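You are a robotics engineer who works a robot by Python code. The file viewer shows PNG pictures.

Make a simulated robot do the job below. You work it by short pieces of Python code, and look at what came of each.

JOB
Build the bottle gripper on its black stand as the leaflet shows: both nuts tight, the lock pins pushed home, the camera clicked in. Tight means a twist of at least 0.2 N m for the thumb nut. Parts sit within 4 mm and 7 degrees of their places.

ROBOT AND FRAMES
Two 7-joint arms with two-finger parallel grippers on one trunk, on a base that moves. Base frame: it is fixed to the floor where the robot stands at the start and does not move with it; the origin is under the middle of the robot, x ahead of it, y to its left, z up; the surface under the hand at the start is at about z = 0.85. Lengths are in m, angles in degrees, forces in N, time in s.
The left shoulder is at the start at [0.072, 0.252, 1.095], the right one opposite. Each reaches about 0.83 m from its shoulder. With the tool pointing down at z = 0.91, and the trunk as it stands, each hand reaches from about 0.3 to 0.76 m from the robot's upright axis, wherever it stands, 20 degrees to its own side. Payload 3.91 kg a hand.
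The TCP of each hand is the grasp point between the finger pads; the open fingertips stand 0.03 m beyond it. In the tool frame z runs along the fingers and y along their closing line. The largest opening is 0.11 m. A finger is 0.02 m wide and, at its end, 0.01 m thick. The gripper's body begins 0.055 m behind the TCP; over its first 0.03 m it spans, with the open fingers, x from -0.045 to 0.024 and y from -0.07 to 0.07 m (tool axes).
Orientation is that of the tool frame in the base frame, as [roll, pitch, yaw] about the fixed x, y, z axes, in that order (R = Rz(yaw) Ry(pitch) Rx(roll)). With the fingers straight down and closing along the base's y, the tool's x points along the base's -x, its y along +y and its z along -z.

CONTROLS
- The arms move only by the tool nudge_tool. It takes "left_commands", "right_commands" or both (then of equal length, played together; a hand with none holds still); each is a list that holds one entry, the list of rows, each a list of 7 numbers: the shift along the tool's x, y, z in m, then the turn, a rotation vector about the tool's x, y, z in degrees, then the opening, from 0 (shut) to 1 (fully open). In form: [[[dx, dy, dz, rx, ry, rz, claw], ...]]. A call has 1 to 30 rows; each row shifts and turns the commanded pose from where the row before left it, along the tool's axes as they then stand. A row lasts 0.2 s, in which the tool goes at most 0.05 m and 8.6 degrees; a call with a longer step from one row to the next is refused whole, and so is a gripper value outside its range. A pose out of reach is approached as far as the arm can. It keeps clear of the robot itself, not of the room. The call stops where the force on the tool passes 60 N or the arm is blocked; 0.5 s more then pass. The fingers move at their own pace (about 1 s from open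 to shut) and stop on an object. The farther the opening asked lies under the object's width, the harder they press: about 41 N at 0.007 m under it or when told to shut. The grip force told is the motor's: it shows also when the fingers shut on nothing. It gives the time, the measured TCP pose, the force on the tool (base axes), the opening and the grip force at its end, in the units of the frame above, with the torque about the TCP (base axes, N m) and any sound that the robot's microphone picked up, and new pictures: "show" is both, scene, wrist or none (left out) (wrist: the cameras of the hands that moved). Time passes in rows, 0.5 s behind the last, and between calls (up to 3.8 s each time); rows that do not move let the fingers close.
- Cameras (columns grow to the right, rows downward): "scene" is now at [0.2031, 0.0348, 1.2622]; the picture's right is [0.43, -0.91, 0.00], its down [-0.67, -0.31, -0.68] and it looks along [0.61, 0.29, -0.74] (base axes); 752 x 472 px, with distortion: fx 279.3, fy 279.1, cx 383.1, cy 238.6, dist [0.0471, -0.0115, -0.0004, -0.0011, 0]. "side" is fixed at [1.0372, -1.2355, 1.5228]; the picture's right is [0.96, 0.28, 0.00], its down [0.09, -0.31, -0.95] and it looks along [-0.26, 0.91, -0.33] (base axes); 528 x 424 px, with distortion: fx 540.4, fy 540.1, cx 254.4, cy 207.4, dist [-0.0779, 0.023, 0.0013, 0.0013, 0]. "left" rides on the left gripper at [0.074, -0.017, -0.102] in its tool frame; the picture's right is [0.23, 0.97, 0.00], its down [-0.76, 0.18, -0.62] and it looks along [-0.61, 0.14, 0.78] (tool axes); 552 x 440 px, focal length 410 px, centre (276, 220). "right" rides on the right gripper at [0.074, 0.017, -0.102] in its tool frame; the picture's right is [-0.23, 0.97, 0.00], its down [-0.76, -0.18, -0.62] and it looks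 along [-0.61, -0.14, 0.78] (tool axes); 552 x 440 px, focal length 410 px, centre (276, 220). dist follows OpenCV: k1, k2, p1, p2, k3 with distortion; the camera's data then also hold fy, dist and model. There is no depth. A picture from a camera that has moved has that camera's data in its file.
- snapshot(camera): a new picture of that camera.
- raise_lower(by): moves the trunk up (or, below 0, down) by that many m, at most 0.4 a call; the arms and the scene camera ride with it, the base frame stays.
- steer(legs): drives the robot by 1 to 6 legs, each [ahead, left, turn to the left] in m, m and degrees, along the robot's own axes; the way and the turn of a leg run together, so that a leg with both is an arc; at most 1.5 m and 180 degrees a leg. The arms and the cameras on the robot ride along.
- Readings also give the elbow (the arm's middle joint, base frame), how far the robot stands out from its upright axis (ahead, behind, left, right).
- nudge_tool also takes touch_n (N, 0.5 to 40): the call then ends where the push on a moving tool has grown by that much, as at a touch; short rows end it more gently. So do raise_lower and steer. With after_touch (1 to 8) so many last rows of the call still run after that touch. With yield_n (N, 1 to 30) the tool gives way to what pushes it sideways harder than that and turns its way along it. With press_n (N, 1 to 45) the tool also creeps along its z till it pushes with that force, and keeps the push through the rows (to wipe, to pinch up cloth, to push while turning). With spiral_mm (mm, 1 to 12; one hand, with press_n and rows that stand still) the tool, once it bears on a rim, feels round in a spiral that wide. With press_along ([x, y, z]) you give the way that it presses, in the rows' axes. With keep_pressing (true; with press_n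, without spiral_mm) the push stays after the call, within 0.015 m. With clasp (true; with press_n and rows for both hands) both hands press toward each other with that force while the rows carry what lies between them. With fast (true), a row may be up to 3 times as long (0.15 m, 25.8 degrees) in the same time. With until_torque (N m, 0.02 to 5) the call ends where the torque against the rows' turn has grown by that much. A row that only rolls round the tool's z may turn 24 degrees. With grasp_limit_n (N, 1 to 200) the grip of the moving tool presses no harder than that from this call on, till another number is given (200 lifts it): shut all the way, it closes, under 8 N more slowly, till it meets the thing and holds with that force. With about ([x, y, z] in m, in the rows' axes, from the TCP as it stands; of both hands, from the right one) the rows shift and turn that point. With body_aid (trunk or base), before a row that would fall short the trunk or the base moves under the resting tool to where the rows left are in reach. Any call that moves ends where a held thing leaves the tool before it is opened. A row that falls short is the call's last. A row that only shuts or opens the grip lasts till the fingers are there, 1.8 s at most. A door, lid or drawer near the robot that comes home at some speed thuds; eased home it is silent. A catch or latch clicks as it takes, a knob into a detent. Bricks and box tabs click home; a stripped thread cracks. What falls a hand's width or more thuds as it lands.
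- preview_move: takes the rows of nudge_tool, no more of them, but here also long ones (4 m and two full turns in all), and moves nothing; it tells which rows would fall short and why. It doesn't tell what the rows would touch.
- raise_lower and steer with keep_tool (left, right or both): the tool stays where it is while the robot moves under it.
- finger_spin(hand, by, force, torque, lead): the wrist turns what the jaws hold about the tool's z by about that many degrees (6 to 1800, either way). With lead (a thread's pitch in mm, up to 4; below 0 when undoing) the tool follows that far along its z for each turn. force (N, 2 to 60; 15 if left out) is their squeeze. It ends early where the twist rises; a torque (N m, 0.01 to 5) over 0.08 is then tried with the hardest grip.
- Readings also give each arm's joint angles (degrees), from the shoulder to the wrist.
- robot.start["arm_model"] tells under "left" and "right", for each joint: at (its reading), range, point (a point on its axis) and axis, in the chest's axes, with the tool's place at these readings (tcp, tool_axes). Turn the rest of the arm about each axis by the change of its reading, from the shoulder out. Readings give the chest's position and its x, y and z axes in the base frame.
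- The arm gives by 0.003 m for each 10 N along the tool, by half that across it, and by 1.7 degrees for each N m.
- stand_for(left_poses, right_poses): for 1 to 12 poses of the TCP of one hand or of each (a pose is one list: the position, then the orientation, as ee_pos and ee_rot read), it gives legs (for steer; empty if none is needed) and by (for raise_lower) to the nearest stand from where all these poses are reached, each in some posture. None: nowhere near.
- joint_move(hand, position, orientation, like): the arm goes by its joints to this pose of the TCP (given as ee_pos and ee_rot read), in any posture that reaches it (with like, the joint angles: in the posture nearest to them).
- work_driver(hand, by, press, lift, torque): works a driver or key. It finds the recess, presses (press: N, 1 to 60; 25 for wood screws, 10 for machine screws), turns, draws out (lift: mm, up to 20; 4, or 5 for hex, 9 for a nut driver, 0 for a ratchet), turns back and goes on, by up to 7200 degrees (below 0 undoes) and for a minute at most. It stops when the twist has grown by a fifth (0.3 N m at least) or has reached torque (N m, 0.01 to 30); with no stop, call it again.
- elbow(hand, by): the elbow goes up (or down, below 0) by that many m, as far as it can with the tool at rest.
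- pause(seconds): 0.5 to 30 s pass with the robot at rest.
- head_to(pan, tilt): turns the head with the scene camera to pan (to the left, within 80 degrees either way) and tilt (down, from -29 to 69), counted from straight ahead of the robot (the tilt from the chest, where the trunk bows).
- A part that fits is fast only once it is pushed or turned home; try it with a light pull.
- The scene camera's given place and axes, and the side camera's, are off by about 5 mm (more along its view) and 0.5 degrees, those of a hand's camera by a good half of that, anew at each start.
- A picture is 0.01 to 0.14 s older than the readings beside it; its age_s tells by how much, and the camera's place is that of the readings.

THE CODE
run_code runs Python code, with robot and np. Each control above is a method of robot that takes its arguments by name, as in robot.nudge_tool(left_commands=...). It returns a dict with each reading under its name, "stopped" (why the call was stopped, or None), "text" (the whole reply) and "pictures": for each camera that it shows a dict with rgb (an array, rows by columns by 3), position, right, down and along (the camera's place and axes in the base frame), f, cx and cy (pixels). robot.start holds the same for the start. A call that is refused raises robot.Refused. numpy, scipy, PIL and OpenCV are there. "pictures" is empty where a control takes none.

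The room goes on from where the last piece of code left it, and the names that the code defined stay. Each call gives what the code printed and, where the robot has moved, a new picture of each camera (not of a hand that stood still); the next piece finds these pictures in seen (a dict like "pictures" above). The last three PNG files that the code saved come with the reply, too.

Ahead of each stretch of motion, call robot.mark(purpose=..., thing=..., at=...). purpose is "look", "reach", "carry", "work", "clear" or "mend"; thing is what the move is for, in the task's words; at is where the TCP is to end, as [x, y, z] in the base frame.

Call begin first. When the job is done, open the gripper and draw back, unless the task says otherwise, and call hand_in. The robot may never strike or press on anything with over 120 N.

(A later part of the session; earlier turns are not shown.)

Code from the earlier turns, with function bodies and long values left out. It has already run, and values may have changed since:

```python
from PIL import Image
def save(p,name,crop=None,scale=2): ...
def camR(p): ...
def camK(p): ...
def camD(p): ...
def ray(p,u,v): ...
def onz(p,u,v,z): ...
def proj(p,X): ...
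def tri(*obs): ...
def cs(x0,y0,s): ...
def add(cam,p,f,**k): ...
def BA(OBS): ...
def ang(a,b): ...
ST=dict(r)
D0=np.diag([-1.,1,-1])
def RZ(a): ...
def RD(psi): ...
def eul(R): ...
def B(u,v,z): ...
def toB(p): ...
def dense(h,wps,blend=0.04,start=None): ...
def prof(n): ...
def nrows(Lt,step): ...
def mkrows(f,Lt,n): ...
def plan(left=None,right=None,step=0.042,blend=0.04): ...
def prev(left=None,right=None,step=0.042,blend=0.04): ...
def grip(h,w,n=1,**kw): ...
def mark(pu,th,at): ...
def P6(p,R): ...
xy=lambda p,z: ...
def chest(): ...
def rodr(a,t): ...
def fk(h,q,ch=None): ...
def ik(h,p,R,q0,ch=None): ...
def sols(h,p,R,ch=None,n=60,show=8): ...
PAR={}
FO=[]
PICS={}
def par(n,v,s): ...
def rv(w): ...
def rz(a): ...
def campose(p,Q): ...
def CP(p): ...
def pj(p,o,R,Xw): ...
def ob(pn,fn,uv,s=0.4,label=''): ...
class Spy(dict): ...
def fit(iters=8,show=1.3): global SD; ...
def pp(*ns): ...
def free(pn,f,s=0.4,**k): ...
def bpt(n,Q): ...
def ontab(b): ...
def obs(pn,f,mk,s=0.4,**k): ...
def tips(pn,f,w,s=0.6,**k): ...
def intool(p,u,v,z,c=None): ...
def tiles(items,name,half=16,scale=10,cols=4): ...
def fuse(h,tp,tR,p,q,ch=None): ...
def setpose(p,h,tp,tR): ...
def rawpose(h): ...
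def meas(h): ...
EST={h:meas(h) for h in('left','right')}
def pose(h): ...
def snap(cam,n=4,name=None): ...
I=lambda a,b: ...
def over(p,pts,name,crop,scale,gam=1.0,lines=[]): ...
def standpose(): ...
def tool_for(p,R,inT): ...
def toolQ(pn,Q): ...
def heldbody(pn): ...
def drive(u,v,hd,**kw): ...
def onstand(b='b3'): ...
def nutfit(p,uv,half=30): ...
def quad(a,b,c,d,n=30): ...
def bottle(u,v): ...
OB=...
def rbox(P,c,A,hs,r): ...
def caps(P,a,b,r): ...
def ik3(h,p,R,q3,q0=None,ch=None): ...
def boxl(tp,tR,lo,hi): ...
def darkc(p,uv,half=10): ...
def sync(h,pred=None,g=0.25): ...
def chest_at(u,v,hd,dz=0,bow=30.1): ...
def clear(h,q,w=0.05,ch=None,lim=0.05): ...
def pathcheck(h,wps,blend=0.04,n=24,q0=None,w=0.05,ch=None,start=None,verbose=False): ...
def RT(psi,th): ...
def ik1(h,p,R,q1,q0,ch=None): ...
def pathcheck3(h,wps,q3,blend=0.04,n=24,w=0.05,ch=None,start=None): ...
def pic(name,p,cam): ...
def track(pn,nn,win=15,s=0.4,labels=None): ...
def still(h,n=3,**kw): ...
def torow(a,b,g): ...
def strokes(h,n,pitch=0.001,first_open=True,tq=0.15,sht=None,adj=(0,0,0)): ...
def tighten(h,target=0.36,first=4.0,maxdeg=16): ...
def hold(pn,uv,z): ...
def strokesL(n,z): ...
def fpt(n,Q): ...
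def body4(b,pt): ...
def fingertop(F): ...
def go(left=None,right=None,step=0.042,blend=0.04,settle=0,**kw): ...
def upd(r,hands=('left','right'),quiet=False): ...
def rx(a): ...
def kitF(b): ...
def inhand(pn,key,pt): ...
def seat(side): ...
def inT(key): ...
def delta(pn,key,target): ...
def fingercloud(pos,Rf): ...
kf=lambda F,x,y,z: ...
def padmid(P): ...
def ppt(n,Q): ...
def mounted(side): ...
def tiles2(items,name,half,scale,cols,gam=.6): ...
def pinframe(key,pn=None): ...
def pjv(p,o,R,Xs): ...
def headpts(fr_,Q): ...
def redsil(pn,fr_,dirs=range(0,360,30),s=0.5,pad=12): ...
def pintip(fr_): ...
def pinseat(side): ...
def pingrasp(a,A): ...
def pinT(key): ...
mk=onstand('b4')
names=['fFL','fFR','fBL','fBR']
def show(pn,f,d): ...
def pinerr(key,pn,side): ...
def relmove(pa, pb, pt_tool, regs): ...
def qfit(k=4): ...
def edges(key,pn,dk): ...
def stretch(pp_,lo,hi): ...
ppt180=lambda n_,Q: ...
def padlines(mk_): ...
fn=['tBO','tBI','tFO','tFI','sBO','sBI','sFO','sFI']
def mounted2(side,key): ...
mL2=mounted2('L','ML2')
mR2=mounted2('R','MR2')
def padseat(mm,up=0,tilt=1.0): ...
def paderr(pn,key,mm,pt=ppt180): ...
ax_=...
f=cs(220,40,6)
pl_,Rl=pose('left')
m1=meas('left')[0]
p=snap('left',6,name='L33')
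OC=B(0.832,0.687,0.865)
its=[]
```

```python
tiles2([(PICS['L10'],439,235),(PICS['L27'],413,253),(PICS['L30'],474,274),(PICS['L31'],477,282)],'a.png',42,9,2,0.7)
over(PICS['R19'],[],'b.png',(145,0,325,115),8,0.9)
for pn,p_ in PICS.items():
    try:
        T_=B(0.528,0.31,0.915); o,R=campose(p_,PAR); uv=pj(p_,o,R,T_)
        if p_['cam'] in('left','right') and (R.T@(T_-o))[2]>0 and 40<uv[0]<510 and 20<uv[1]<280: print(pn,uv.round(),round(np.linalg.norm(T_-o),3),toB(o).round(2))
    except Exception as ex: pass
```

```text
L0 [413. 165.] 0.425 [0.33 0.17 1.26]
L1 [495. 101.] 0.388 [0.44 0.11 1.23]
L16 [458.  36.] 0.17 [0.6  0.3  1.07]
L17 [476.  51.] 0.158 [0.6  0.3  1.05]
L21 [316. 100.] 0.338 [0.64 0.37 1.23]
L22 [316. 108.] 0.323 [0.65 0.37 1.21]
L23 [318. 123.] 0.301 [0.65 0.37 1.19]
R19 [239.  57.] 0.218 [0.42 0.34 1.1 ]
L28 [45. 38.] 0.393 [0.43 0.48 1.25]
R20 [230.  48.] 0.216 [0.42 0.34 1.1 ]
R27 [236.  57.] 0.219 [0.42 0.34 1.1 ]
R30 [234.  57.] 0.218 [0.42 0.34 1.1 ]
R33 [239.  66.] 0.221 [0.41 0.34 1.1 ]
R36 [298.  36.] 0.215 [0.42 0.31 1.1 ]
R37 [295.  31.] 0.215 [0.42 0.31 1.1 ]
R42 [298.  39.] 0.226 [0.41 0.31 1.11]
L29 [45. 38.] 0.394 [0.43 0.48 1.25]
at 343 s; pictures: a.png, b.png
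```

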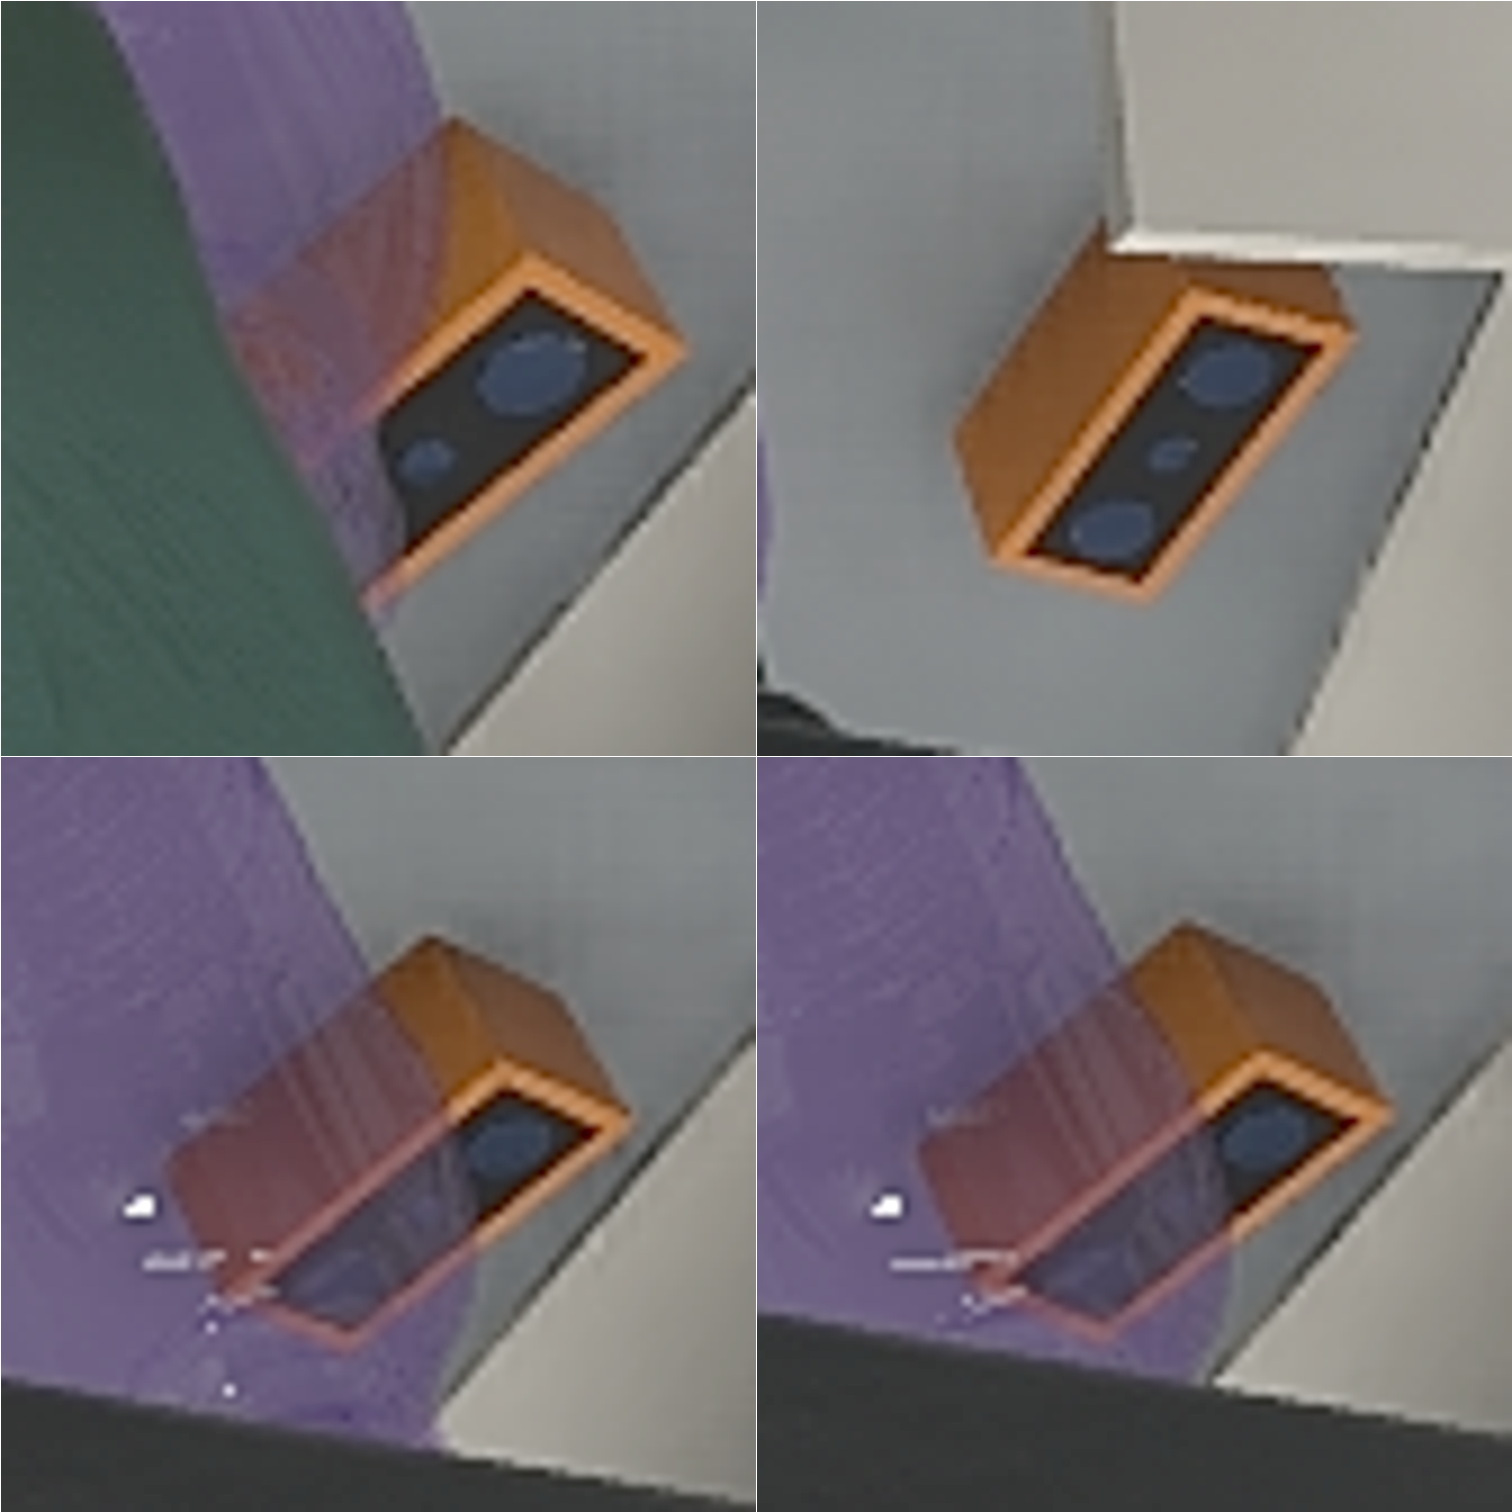

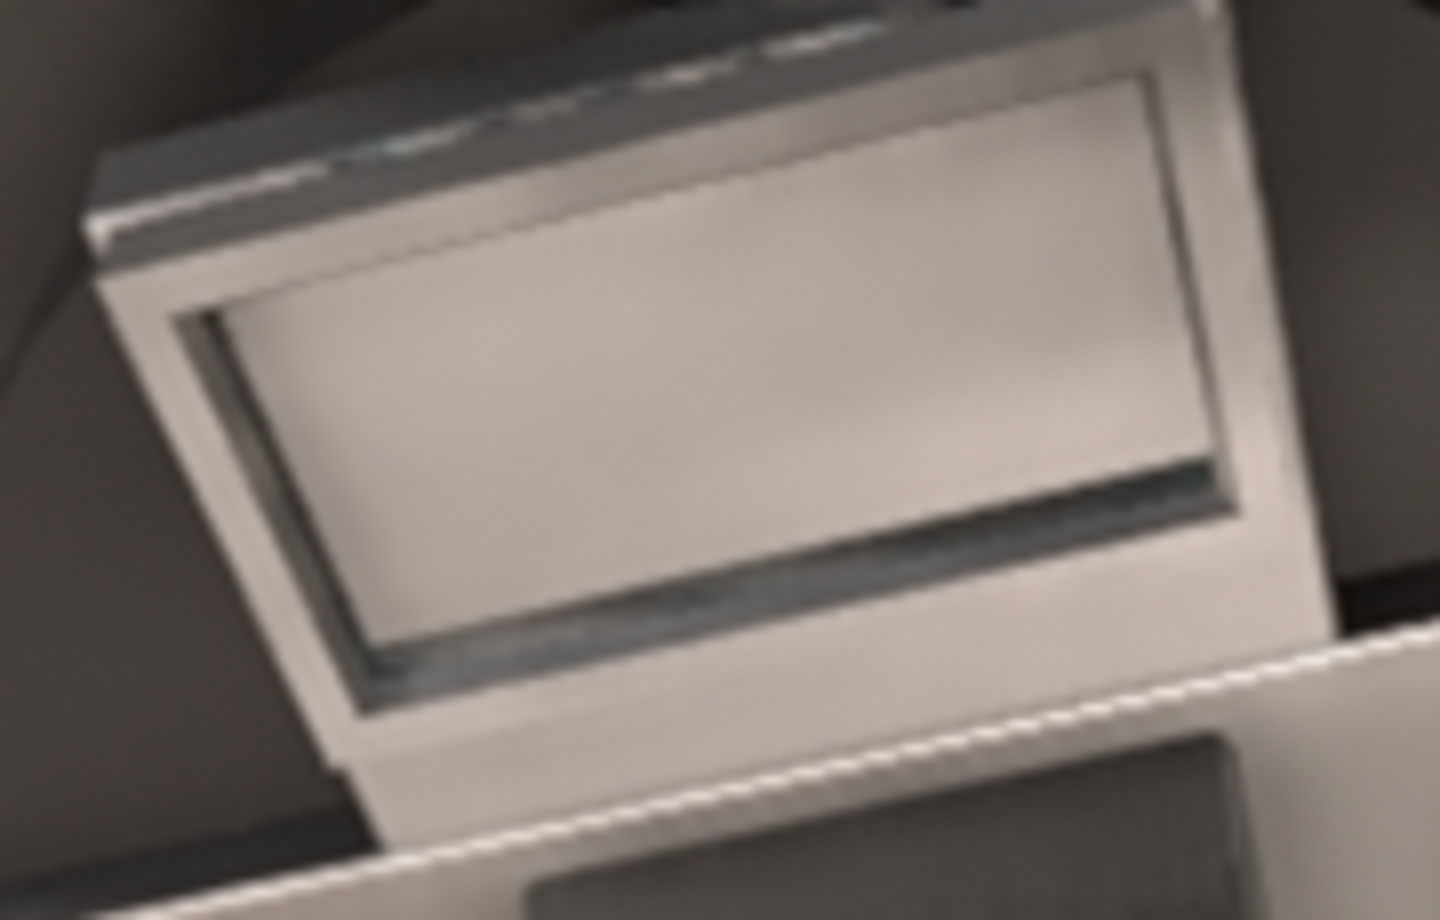

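```python
sg={'F':-1,'B':1,'L':1,'R':-1}
def cpt(n_,Q): c=Q['CM']; return np.array([sg[n_[1]]*c[0],sg[n_[2]]*c[1],c[2] if n_[0]=='t' else 0])
def trpt(n_,Q): t=Q['TM']; return np.array([t[0]+sg[n_[1]]*t[1],sg[n_[2]]*t[2],t[3] if n_[0]=='r' else t[4]])
par('CM',[0.013,0.029,0.027],0.005); par('OC',[*B(0.832,0.687,0.8505),11.3+76],np.array([.02,.02,.001,10])); par('TM',[-0.047,0.0135,0.0295,0.012,0.006],0.005)
mC=body4('OC',cpt); mT=body4('b4',trpt)
obs('L11',cs(430,180,9),mC,0.4,bFL=(858,114),bFR=(145,463),tFL=(1047,337),tFR=(258,692),tBR=(388,888))
obs('L10',cs(397,193,9),mC,0.4,bFL=(453,116),bBL=(598,197),tFL=(528,255),tBL=(692,350))
obs('L27',cs(371-84,211,9),mC,0.4,bFR=(951,433),tFR=(995,563),tBR=(1148,603),tBL=(1360,330),tFL=(1190,287))
obs('L30',cs(432,232-84,9),mC,0.4,bFL=(433,934),bBL=(560,997),tFL=(500,1060),tBL=(636,1117),bFR=(160,1165),tBR=(350,1352))
obs('R19',cs(145,0,8),mT,0.4,rFR=(170,318),rBR=(360,718),rBL=(1240,512),rFL=(1163,68),fBR=(372,650),fBL=(1210,455))
qfit(5); pp('CM','OC','TM'); print(toB(PAR['OC'][:3]))
tn=['rFR','rBR','rBL','rFL','fFR','fBR','fBL','fFL']; dT={k:mT(k)(PAR) for k in tn}
over(PICS['L16'],list(dT.values()),'a.png',(360,0,552,120),7,0.9); show('L16',cs(360,0,7),dT)
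over(PICS['L29'],list(dT.values()),'b.png',(0,0,110,80),11,0.9); show('L29',cs(0,0,11),dT)
over(PICS['L23'],list(dT.values()),'c.png',(260,80,380,170),9,0.9); show('L23',cs(260,80,9),dT)
```

```text
rms 0.75  , ('L10', 'bBL', [0.9, 1.0]), ('R19', 'fBL', [2.6, -0.7])]

  CM [0.0129 0.0281 0.0269] +- [0.0001 0.0001 0.0003]
  OC [ 0.6816  0.8391  0.8516 86.9663] +- [0.0004 0.0006 0.0007 0.2525]
  TM [-0.0499  0.0144  0.0293  0.014   0.0068] +- [0.0005 0.0001 0.0002 0.0009 0.001 ]
[0.8328 0.6892 0.8516]
L16 {'rFR': (1428, -211), 'rBR': (946, -538), 'rBL': (169, 666), 'rFL': (590, 871), 'fFR': (1345, -233), 'fBR': (879, -547), 'fBL': (142, 617), 'fFL': (550, 818)}
L29 {'rFR': (-32, 120), 'rBR': (114, 557), 'rBL': (940, 606), 'rFL': (843, 175), 'fFR': (23, 97), 'fBR': (163, 527), 'fBL': (975, 576), 'fFL': (882, 151)}
L23 {'rFR': (811, 654), 'rBR': (935, 339), 'rBL': (207, 174), 'rFL': (122, 509), 'fFR': (799, 612), 'fBR': (920, 300), 'fBL': (205, 138), 'fFL': (122, 468)}
at 343 s; pictures: a.png, b.png, c.png
```

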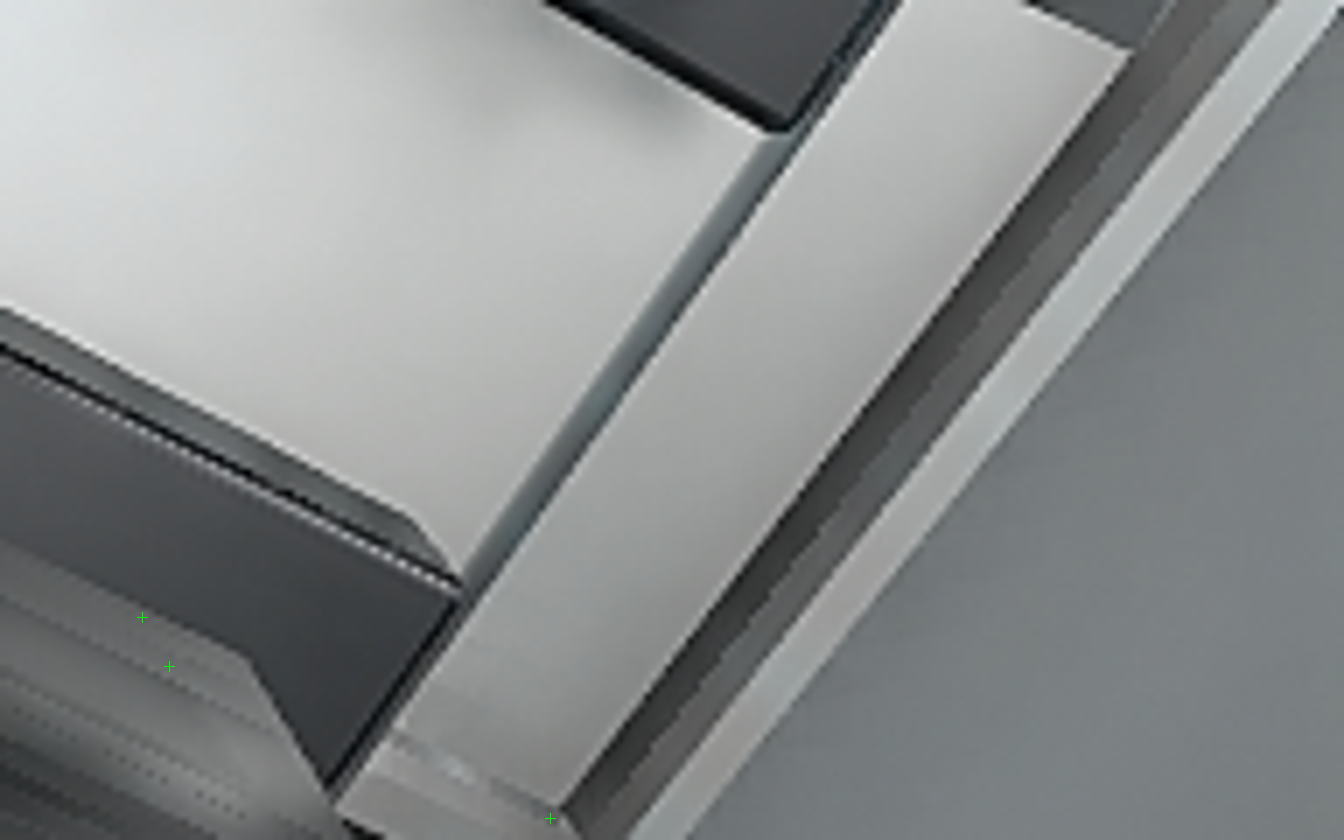

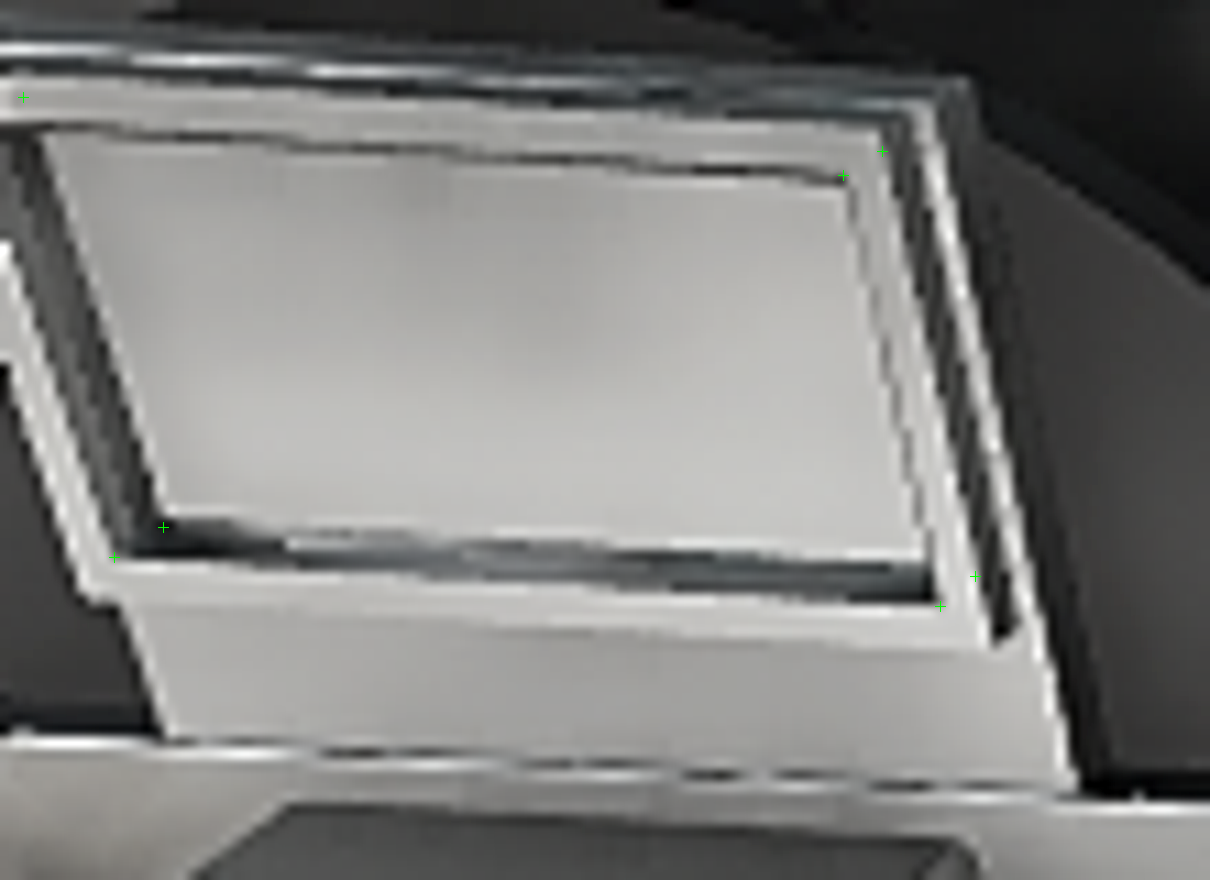

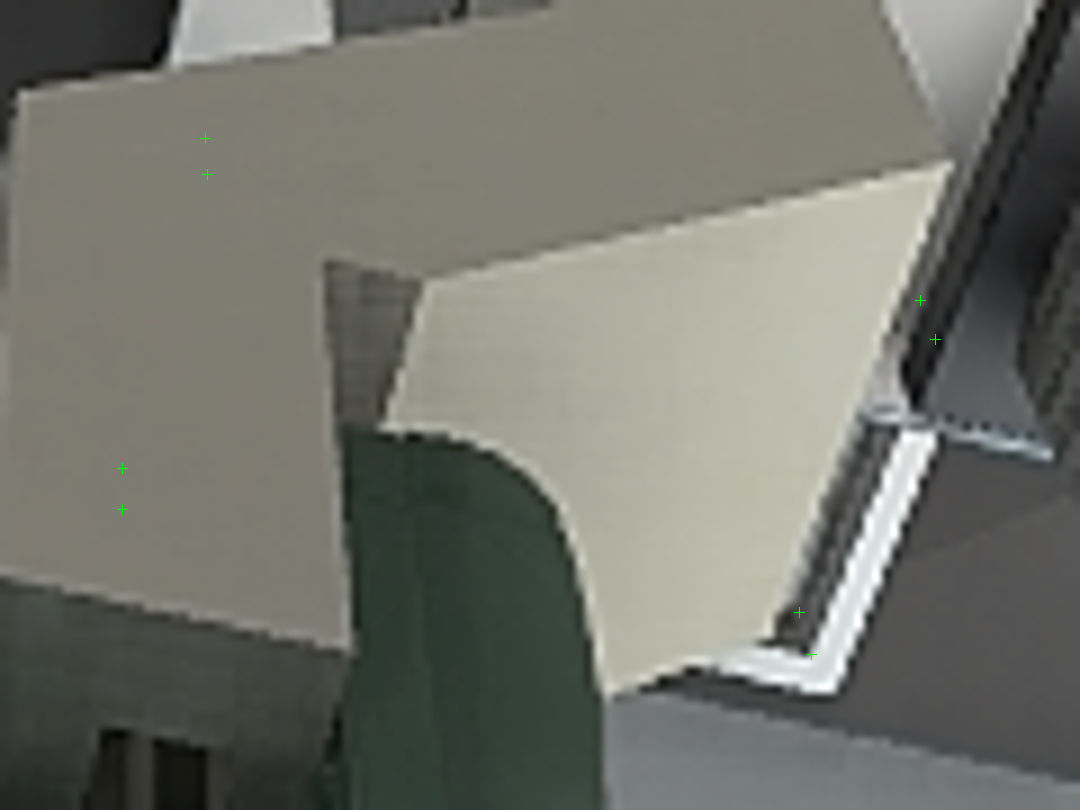

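```python
def trpt(n_,Q): t=Q['TM']; i_=0 if n_[0]=='r' else 0.0011; return np.array([t[0]+sg[n_[1]]*(t[1]-i_),sg[n_[2]]*(t[2]-i_),t[3] if n_[0]=='r' else t[4]])
FO[:]=[o for o in FO if not(o[0]=='R19' and o[4] in tn and o[2][1]<95 and 160<o[2][0]<305)]
mT=body4('b4',trpt)
obs('R19',cs(145,0,8),mT,0.4,rFR=(170,318),rBR=(360,718),rBL=(1240,512),rFL=(1163,68),fBR=(372,650),fBL=(1210,455))
obs('L29',cs(0,0,11),mT,0.4,rBR=(112,557),rBL=(938,607),rFL=(848,178),fBR=(168,518)); track('L28','L29',labels=['fFL','fBL','stLt','sFL','sBL']); obs('L23',cs(260,80,9),mT,0.4,rFR=(810,657))
qfit(); pp('TM')
def camgrasp(c,psi,th):
    R=RT(psi,th); return c+rz(psi)@[0.002,0,0.0118+0.01*np.sin(np.radians(th))]-R[:,2]*0.030,R
oc=PAR['OC']
for st_ in [(0.25,0.35,11.3),(0.22,0.33,11.3),(0.25,0.28,11.3),(0.25,0.3,25),(0.25,0.35,35),(0.2,0.3,0),(0.25,0.25,0)]:
    ch=chest_at(*st_)
    for th in (15,22):
        gp,gR=camgrasp(oc[:3],oc[3],th); out=[]
        for q3 in (-100,-120,-135,-145):
            q=ik3('left',gp,gR,q3,[130,10,q3,60,130,-80,0],ch)
            if q is not None: out.append((q.round().astype(int).tolist(),clear('left',q,0.075,ch,0.04)))
        print(st_,th); [print('    ',o) for o in out]
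```

```text
rms 0.73   ('L10', 'bBL', [0.9, 1.0])]

  TM [-0.0499  0.0143  0.0294  0.0141  0.0086] +- [0.0002 0.0001 0.0001 0.0005 0.0006]
(0.25, 0.35, 11.3) 15
     ([125, 45, -100, 88, 80, -91, 119], [('grip_leaf', 'fore', -0.044), ('air_leaf', 'box', 0.028), ('purple', 'cam', 0.031)])
     ([138, 42, -120, 88, 91, -80, 120], [('grip_leaf', 'upper', -0.01), ('air_leaf', 'box', 0.028), ('purple', 'cam', 0.031)])
     ([147, 37, -135, 88, 100, -71, 119], [('grip_leaf', 'fore', 0.025), ('air_leaf', 'box', 0.028), ('purple', 'cam', 0.031)])
     ([152, 32, -145, 88, 107, -64, 117], [('air_leaf', 'box', 0.028), ('purple', 'cam', 0.031)])
(0.25, 0.35, 11.3) 22
     ([124, 43, -100, 90, 74, -95, 122], [('grip_leaf', 'upper', -0.048), ('purple', 'cam', 0.027)])
     ([137, 40, -120, 90, 85, -84, 125], [('grip_leaf', 'upper', -0.013), ('purple', 'cam', 0.027)])
     ([146, 34, -135, 90, 94, -74, 125], [('grip_leaf', 'upper', 0.024), ('purple', 'cam', 0.027)])
     ([151, 29, -145, 90, 101, -67, 124], [('purple', 'cam', 0.027)])
(0.22, 0.33, 11.3) 15
     ([125, 43, -100, 79, 81, -89, 112], [('grip_leaf', 'fore', -0.039), ('air_leaf', 'box', 0.028), ('purple', 'cam', 0.031)])
     ([136, 40, -120, 79, 92, -79, 113], [('grip_leaf', 'fore', -0.016), ('air_leaf', 'box', 0.028), ('purple', 'cam', 0.031)])
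     ([144, 35, -135, 79, 102, -71, 112], [('grip_leaf', 'fore', 0.013), ('air_leaf', 'box', 0.028), ('purple', 'cam', 0.031)])
     ([149, 30, -145, 79, 110, -65, 110], [('grip_leaf', 'fore', 0.031), ('air_leaf', 'box', 0.028), ('purple', 'cam', 0.031)])
(0.22, 0.33, 11.3) 22
     ([124, 41, -100, 81, 74, -93, 116], [('grip_leaf', 'fore', -0.04), ('purple', 'cam', 0.027)])
     ([136, 38, -120, 81, 86, -82, 118], [('grip_leaf', 'fore', -0.017), ('purple', 'cam', 0.027)])
     ([144, 33, -135, 81, 95, -73, 118], [('grip_leaf', 'fore', 0.014), ('purple', 'cam', 0.027)])
     ([149, 28, -145, 81, 103, -67, 117], [('grip_leaf', 'fore', 0.032), ('purple', 'cam', 0.027)])
(0.25, 0.28, 11.3) 15
     ([125, 52, -100, 86, 79, -89, 110], [('grip_leaf', 'fore', -0.039), ('air_leaf', 'box', 0.028), ('purple', 'cam', 0.031)])
     ([138, 49, -120, 86, 89, -80, 111], [('grip_leaf', 'fore', -0.021), ('air_leaf', 'box', 0.028), ('purple', 'cam', 0.031)])
     ([146, 44, -135, 86, 97, -72, 110], [('grip_leaf', 'fore', 0.008), ('air_leaf', 'box', 0.028), ('purple', 'cam', 0.031)])
     ([151, 40, -145, 86, 104, -66, 109], [('grip_leaf', 'fore', 0.028), ('air_leaf', 'box', 0.028), ('purple', 'cam', 0.031)])
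(0.25, 0.28, 11.3) 22
     ([124, 51, -100, 89, 73, -92, 114], [('grip_leaf', 'fore', -0.039), ('purple', 'cam', 0.027)])
     ([137, 48, -120, 89, 82, -83, 116], [('grip_leaf', 'fore', -0.021), ('purple', 'cam', 0.027)])
     ([146, 43, -135, 89, 90, -74, 117], [('grip_leaf', 'fore', 0.01), ('purple', 'cam', 0.027)])
     ([151, 38, -145, 89, 96, -68, 116], [('grip_leaf', 'fore', 0.03), ('purple', 'cam', 0.027)])
(0.25, 0.3, 25) 15
     ([124, 25, -100, 67, 82, -87, 104], [('grip_leaf', 'fore', -0.04), ('air_leaf', 'box', 0.028), ('purple', 'cam', 0.031)])
     ([134, 22, -120, 67, 97, -76, 104], [('grip_leaf', 'fore', -0.019), ('air_leaf', 'box', 0.028), ('purple', 'cam', 0.031)])
     ([141, 17, -135, 67, 110, -68, 102], [('grip_leaf', 'fore', 0.008), ('air_leaf', 'box', 0.028), ('purple', 'cam', 0.031)])
     ([144, 13, -145, 67, 120, -63, 99], [('grip_leaf', 'fore', 0.022), ('air_leaf', 'box', 0.028), ('purple', 'cam', 0.031)])
(0.25, 0.3, 25) 22
     ([123, 24, -100, 70, 75, -90, 109], [('grip_leaf', 'fore', -0.039), ('purple', 'cam', 0.027)])
     ([134, 21, -120, 70, 90, -78, 110], [('grip_leaf', 'fore', -0.02), ('purple', 'cam', 0.027)])
     ([141, 16, -135, 70, 102, -69, 109], [('grip_leaf', 'fore', 0.008), ('purple', 'cam', 0.027)])
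     ([145, 11, -145, 70, 112, -63, 107], [('grip_leaf', 'fore', 0.024), ('purple', 'cam', 0.027)])
(0.25, 0.35, 35) 15
     ([123, 2, -100, 48, 84, -87, 99], [('grip_leaf', 'fore', -0.039), ('air_leaf', 'box', 0.028), ('purple', 'cam', 0.031)])
     ([131, -1, -120, 48, 103, -77, 99], [('grip_leaf', 'fore', -0.03), ('air_leaf', 'box', 0.028), ('purple', 'cam', 0.031)])
     ([136, -5, -135, 48, 119, -71, 96], [('grip_leaf', 'fore', -0.013), ('air_leaf', 'box', 0.028), ('purple', 'cam', 0.031)])
     ([139, -9, -145, 48, 131, -67, 93], [('grip_leaf', 'fore', -0.003), ('air_leaf', 'box', 0.028), ('purple', 'cam', 0.031)])
(0.25, 0.35, 35) 22
     ([122, 1, -100, 52, 76, -89, 104], [('grip_leaf', 'fore', -0.042), ('purple', 'cam', 0.027)])
     ([131, -2, -120, 52, 96, -79, 104], [('grip_leaf', 'fore', -0.033), ('purple', 'cam', 0.027)])
     ([137, -7, -135, 52, 112, -71, 103], [('grip_leaf', 'fore', -0.012), ('purple', 'cam', 0.027)])
     ([140, -10, -145, 52, 123, -66, 100], [('grip_leaf', 'fore', -0.001), ('purple', 'cam', 0.027)])
(0.2, 0.3, 0) 15
     ([125, 63, -100, 85, 79, -90, 110], [('grip_leaf', 'fore', -0.041), ('air_leaf', 'box', 0.028), ('purple', 'cam', 0.031)])
     ([139, 61, -120, 85, 86, -82, 111], [('grip_leaf', 'fore', -0.031), ('air_leaf', 'box', 0.028), ('purple', 'cam', 0.031)])
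     ([148, 57, -135, 85, 93, -76, 111], [('grip_leaf', 'fore', -0.006), ('air_leaf', 'box', 0.028), ('purple', 'cam', 0.031)])
     ([154, 53, -145, 85, 98, -71, 110], [('grip_leaf', 'fore', 0.012), ('air_leaf', 'box', 0.028), ('purple', 'cam', 0.031)])
(0.2, 0.3, 0) 22
     ([124, 62, -100, 88, 72, -93, 114], [('grip_leaf', 'fore', -0.04), ('purple', 'cam', 0.027)])
     ([138, 59, -120, 88, 79, -85, 116], [('grip_leaf', 'fore', -0.031), ('purple', 'cam', 0.027)])
     ([148, 55, -135, 88, 86, -78, 117], [('grip_leaf', 'fore', -0.005), ('purple', 'cam', 0.027)])
     ([153, 52, -145, 88, 91, -73, 117], [('grip_leaf', 'fore', 0.013), ('purple', 'cam', 0.027)])
(0.25, 0.25, 0) 15
     ([126, 75, -100, 95, 77, -90, 108], [('grip_leaf', 'fore', -0.042), ('air_leaf', 'box', 0.028), ('purple', 'cam', 0.031)])
     ([142, 73, -120, 95, 81, -85, 109], [('grip_leaf', 'fore', -0.043), ('air_leaf', 'box', 0.028), ('purple', 'cam', 0.031)])
     ([153, 71, -135, 95, 85, -81, 109], [('grip_leaf', 'fore', -0.024), ('air_leaf', 'box', 0.028), ('purple', 'cam', 0.031)])
     ([160, 68, -145, 95, 88, -77, 109], [('grip_leaf', 'fore', -0.009), ('air_leaf', 'box', 0.028), ('purple', 'cam', 0.031)])
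(0.25, 0.25, 0) 22
     ([125, 74, -100, 99, 70, -93, 112], [('grip_leaf', 'fore', -0.042), ('purple', 'cam', 0.027)])
     ([141, 72, -120, 99, 74, -88, 114], [('grip_leaf', 'fore', -0.038), ('purple', 'cam', 0.027)])
     ([152, 69, -135, 99, 78, -83, 115], [('grip_leaf', 'fore', -0.024), ('purple', 'cam', 0.027)])
     ([159, 66, -145, 99, 82, -79, 116], [('grip_leaf', 'fore', -0.006), ('purple', 'cam', 0.027)])
at 343 s; pictures: none, as the robot has not moved
```

```python
b=PAR['b4']; OB['pads']=np.array([b[:3]+rz(b[3])@[x,s_*y,z] for x in(-.012,0,.012) for s_ in(1,-1) for y in(.032,.046) for z in(.15,.17,.186)])
OB['pins']=np.array([b[:3]+rz(b[3])@[x,s_*.016+y,.0948+z] for x in(-.029,-.02) for s_ in(1,-1) for y,z in((.007,0),(-.007,0),(0,.007),(0,-.007))])
res=[]
for h in('left','right'):
  for dz in(0,0.08,0.15):
    for u in(0.2,0.25):
      for v in ((0.25,0.35,0.45) if h=='left' else (0.5,0.6,0.7,0.8)):
        for hd in ((0,11.3) if h=='left' else (11.3,30,45)):
          ch=chest_at(u,v,hd,dz); gp,gR=camgrasp(oc[:3],oc[3],20)
          for q3 in(-100,-120):
            q=ik3(h,gp,gR,q3,[125,40,q3,80,80,-90,115] if h=='left' else [125,20,q3,80,-80,90,-160],ch)
            if q is not None:
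                c=clear(h,q,0.075,ch,0.2); c=[x for x in c if x[1] in('upper','fore','bulge','wrist')]; m=min(c,key=lambda x:x[2]); res.append((m[2],h,dz,u,v,hd,q.round().astype(int).tolist(),m[:2]))
for h in('left','right'):
  for dz in(0,0.08,0.15):
    for q3 in(-100,-120):
      for x in sorted([x for x in res if x[1]==h and x[2]==dz and x[6][2]==q3],reverse=True)[:3]: print(x)
```

```text
(-0.04, 'left', 0, 0.2, 0.35, 11.3, [124, 37, -100, 75, 77, -91, 114], ('grip_leaf', 'fore'))
(-0.04, 'left', 0, 0.2, 0.35, 0, [125, 57, -100, 89, 75, -94, 119], ('grip_leaf', 'fore'))
(-0.042, 'left', 0, 0.2, 0.25, 11.3, [124, 45, -100, 70, 75, -88, 102], ('grip_leaf', 'fore'))
(-0.01, 'left', 0, 0.25, 0.45, 11.3, [137, 27, -120, 88, 92, -83, 133], ('grip_leaf', 'upper'))
(-0.011, 'left', 0, 0.25, 0.35, 11.3, [138, 40, -120, 90, 86, -83, 123], ('grip_leaf', 'upper'))
(-0.013, 'left', 0, 0.2, 0.45, 11.3, [135, 22, -120, 72, 94, -82, 123], ('grip_leaf', 'upper'))
(-0.019, 'left', 0.08, 0.25, 0.25, 0, [114, 72, -100, 95, 68, -82, 114], ('grip_leaf', 'fore'))
(-0.019, 'left', 0.08, 0.2, 0.35, 0, [115, 56, -100, 86, 70, -86, 121], ('grip_leaf', 'upper'))
(-0.023, 'left', 0.08, 0.25, 0.45, 0, [115, 49, -100, 99, 71, -92, 139], ('grip_leaf', 'upper'))
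(0.023, 'left', 0.08, 0.25, 0.45, 11.3, [128, 26, -120, 85, 85, -78, 135], ('grip_leaf', 'upper'))
(0.022, 'left', 0.08, 0.25, 0.35, 11.3, [128, 39, -120, 87, 80, -77, 126], ('grip_leaf', 'upper'))
(0.019, 'left', 0.08, 0.2, 0.45, 0, [128, 40, -120, 85, 83, -79, 133], ('grip_leaf', 'upper'))
(0.018, 'left', 0.15, 0.25, 0.25, 0, [105, 68, -100, 90, 65, -74, 117], ('grip_leaf', 'fore'))
(0.017, 'left', 0.15, 0.25, 0.35, 0, [106, 59, -100, 94, 64, -81, 129], ('grip_leaf', 'upper'))
(0.015, 'left', 0.15, 0.25, 0.45, 0, [106, 47, -100, 93, 65, -86, 139], ('grip_leaf', 'upper'))
(0.057, 'left', 0.15, 0.25, 0.45, 0, [120, 43, -120, 93, 74, -75, 143], ('grip_leaf', 'upper'))
(0.055, 'left', 0.15, 0.25, 0.35, 0, [120, 56, -120, 94, 70, -73, 133], ('grip_leaf', 'upper'))
(0.052, 'left', 0.15, 0.25, 0.45, 11.3, [119, 24, -120, 79, 79, -74, 136], ('grip_leaf', 'upper'))
(-0.032, 'right', 0, 0.25, 0.6, 45, [125, 59, -100, 111, -93, 64, -169], ('pads', 'upper'))
(-0.036, 'right', 0, 0.25, 0.5, 45, [125, 42, -100, 97, -93, 63, -165], ('pads', 'upper'))
(-0.014, 'right', 0, 0.25, 0.6, 45, [141, 56, -120, 111, -87, 54, -169], ('pads', 'upper'))
(-0.022, 'right', 0, 0.25, 0.5, 45, [139, 38, -120, 97, -82, 51, -166], ('pads', 'upper'))
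(0.021, 'right', 0.08, 0.25, 0.6, 45, [114, 57, -100, 108, -102, 57, -169], ('pads', 'upper'))
(0.007, 'right', 0.08, 0.25, 0.5, 45, [115, 40, -100, 95, -100, 58, -165], ('disp_leaf', 'upper'))
(0.044, 'right', 0.08, 0.25, 0.6, 45, [129, 54, -120, 108, -97, 47, -167], ('pads', 'upper'))
(0.039, 'right', 0.08, 0.25, 0.5, 45, [129, 36, -120, 95, -91, 45, -163], ('pads', 'upper'))
(0.047, 'right', 0.15, 0.25, 0.6, 45, [105, 55, -100, 103, -108, 51, -169], ('disp_leaf', 'upper'))
(0.031, 'right', 0.15, 0.25, 0.5, 45, [107, 38, -100, 89, -106, 52, -166], ('disp_leaf', 'upper'))
(0.081, 'right', 0.15, 0.25, 0.6, 45, [120, 51, -120, 103, -103, 41, -165], ('disp_leaf', 'upper'))
(0.077, 'right', 0.15, 0.25, 0.5, 45, [120, 34, -120, 89, -97, 41, -162], ('disp_leaf', 'upper'))
at 343 s; pictures: none, as the robot has not moved
```

```python
q=snap('right',10,name='R45')
par('HP2',[0,-0.00475,0.0222,0,0,0],np.array([.0015,.0002,.0008,.004,.012,.004]))
f=cs(230,70,8); obs('R45',f,inhand('R45','HP2',ppt),0.5,rFO=(143,662),rFI=(233,648),pFO=(281,541),rBI=(318,934),pBO=(415,992),rFOb=(176,285),rFIb=(249,271))
qfit(); pp('HP2')
i1=over(q,[],'a.png',(235,70,315,200),8,0.5); i2=over(q,[],'a.png',(235,70,315,200),8,0.5,lines=padlines(inhand('R45','HP2',ppt))); Image.fromarray(np.hstack([i1,i2])).save('a.png')
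rp,rR=tool_for(*padseat(mR2,0.007),inT('HP2')); print(toB(rp),eul(rR@D0))
pr,Rr=pose('right'); pl_,Rl=pose('left'); WR=RT(oc[3],20)
wr=[(pr+[0,0,0.07],Rr,0),(B(0.55,0.15,1.15),rR,0),(rp+[0,0,0.02],rR,0),(rp,rR,0)]
wl=[(pl_+[0,0,0.05],Rl,0.03),(B(0.6,0.47,1.2),RT(45,10),0.06),(B(0.62,0.55,1.20),WR,0.078)]
prev(left=wl,right=wr); pathcheck3('left',wl,-101); pathcheck3('right',wr,-96,w=0.013)
```

```text
rms 0.73  ), ('L10', 'bBL', [0.9, 1.0])]

  HP2 [ 0.0001 -0.0048  0.0227  0.0058  0.0052 -0.0028] +- [0.0004 0.0001 0.0006 0.003  0.005  0.0036]
[0.5759 0.2664 1.1463] [ 1.7383 -0.0883 11.3963]
preview 15 every row is in reach
no ik [0.62 0.55 1.2 ]
clearance -101 {} end q [ 157.   33. -101.   67.   95. -115.  100.]
clearance -96 {} end q [ 151.   -5.  -96.   52.  -60.  101. -122.]
at 343 s; pictures: scene, side, a.png
```

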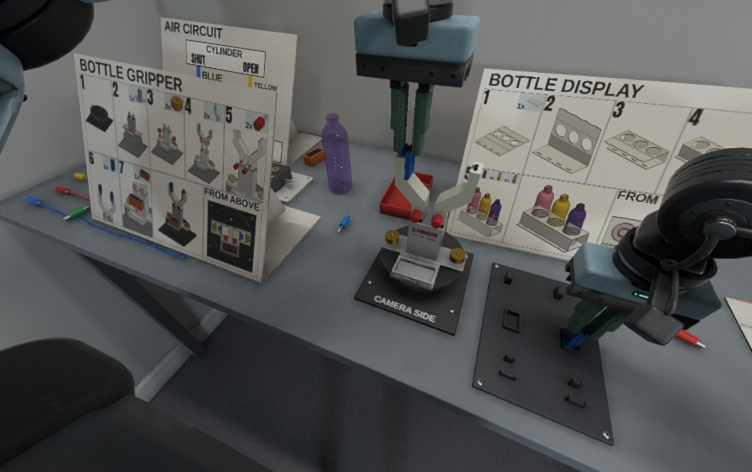

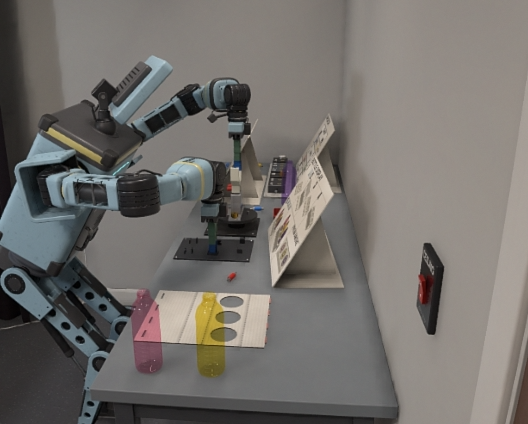

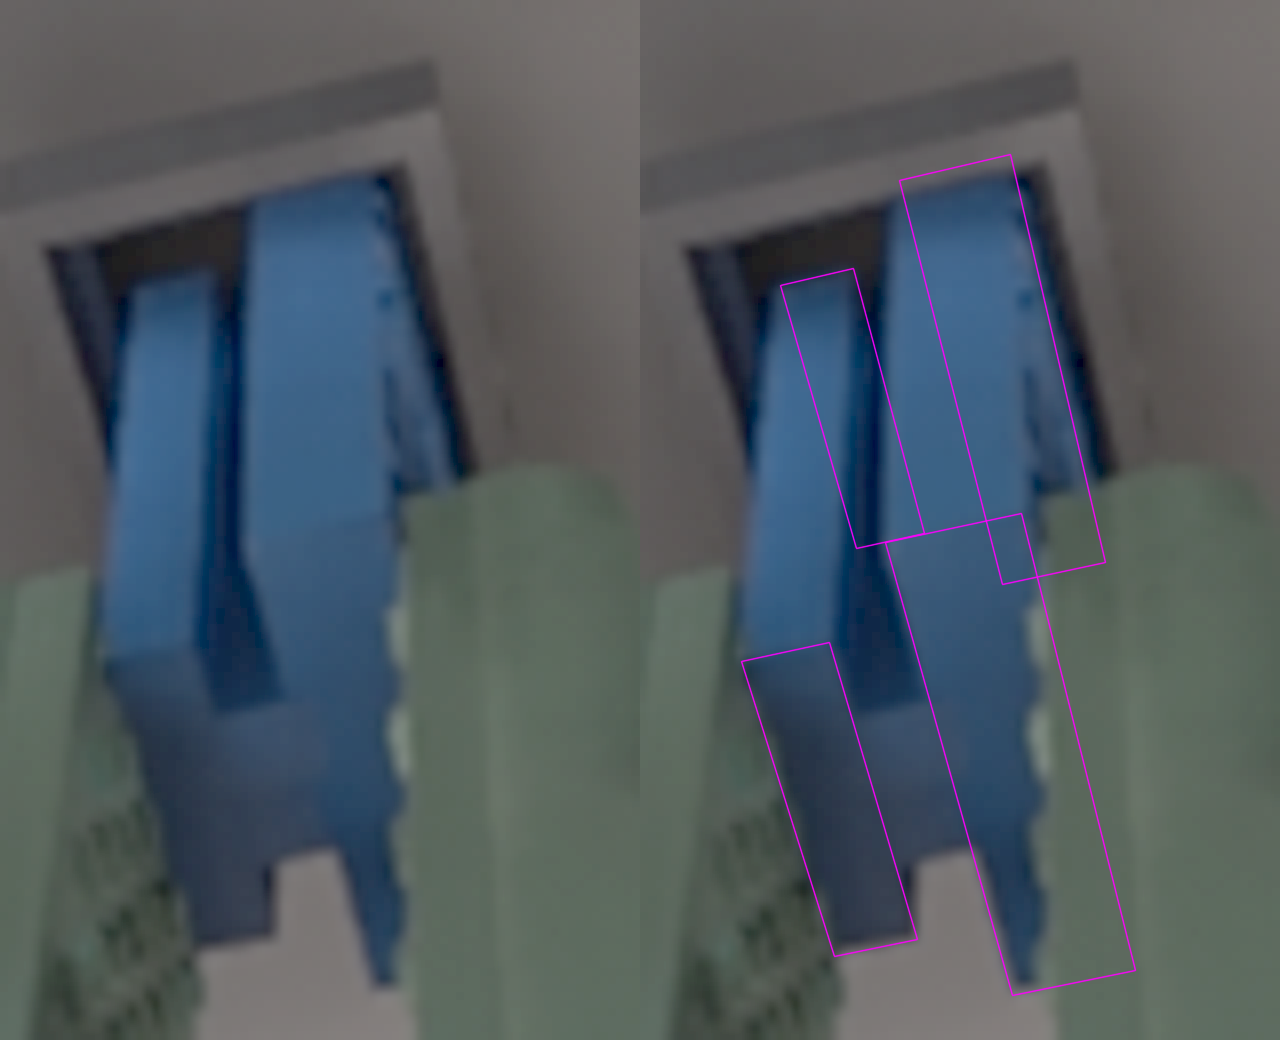

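```python
mark('clear','blue pad (left finger)',B(0.62,0.53,1.18))
r=go(left=[(pl_+[0,0,0.003],Rl,0.022)],step=0.01); print(ST['left_grip_width'])
if ST['left_grip_width']>0.018:
    pl_,Rl=pose('left'); WR=RT(oc[3],14)
    wl=[(pl_+[0,0,0.05],Rl,0.026),(B(0.6,0.45,1.185),RT(45,7),0.055),(B(0.62,0.53,1.18),WR,0.078)]
    mark('carry','blue pad (right finger)',rp-[0,0,0.037])
    r=go(left=wl,right=wr,step=0.04,settle=1)
    q=snap('right',12,name='R46'); s=snap('scene',16,name='S22')
    d={n_:mk(n_)(PAR) for n_ in names}; d.update({n_:PAR[n_] for n_ in ['stLt','stRt','sBL','sBR','kBL','kBR']})
    d.update({'L'+n_:mL2(n_)(PAR) for n_ in fn[:4]}); d.update({'R'+n_:mR2(n_)(PAR) for n_ in fn})
    over(q,list(d.values()),'a.png',(140,0,520,160),5,0.7); show('R46',cs(140,0,5),d)
    over(s,[],'c.png',(385,110,505,200),11,0.8,lines=padlines(inhand('R46','HP2',ppt))[1::2])
```

```text
t 343.8 stopped: None
  left [0.4949, 0.4555, 1.1087] F [-0.1, -0.1, 0.6] M [0.0, 0.02, -0.01] w 0.0222 0.0 q [152, 26, -101, 83, 118, -96, 56]
     est left [0.4948 0.4553 1.109 ] B [0.5744 0.3495 1.109 ] [-0.77  0.01 11.61] ('meas-pred mm', array([-0.4, -0.2, -0.4]))
0.0222
t 347.4 stopped: None
  left [0.5041, 0.6418, 1.1808] F [-1.0, 0.7, 0.5] M [-0.02, 0.0, 0.0] w 0.0783 0.0 q [162, 32, -115, 67, 109, -106, 104]
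  right [0.5118, 0.3747, 1.1486] F [-0.5, 0.8, -0.1] M [-0.01, 0.01, 0.0] w 0.0124 24.8 q [146, -4, -86, 53, -69, 105, -119]
     est left [0.5041 0.6414 1.1802] B [0.62   0.5302 1.1802] [  0.04 -13.96  86.97] ('meas-pred mm', array([-0.1,  0.7,  0.8]))
     est right [0.5124 0.3741 1.1467] B [0.5758 0.2664 1.1467] [ 1.8  -0.12 11.37] ('meas-pred mm', array([-0.5,  0.1,  1.6]))
R46 {'fFL': (1358, -236), 'fFR': (419, 25), 'fBL': (1367, 59), 'fBR': (495, 287), 'stLt': (1300, -41), 'stRt': (542, 157), 'sBL': (1308, 243), 'sBR': (555, 424), 'kBL': (282, 488), 'kBR': (-382, 650), 'LtBO': (1746, 138), 'LtBI': (1585, 180), 'LtFO': (1724, 444), 'LtFI': (1578, 480), 'RtBO': (565, 714), 'RtBI': (695, 685), 'RtFO': (485, 454), 'RtFI': (626, 420), 'RsBO': (605, 658), 'RsBI': (653, 647), 'RsFO': (558, 491), 'RsFI': (608, 480)}
at 347 s; pictures: scene, right, left, side, a.png, c.png
```

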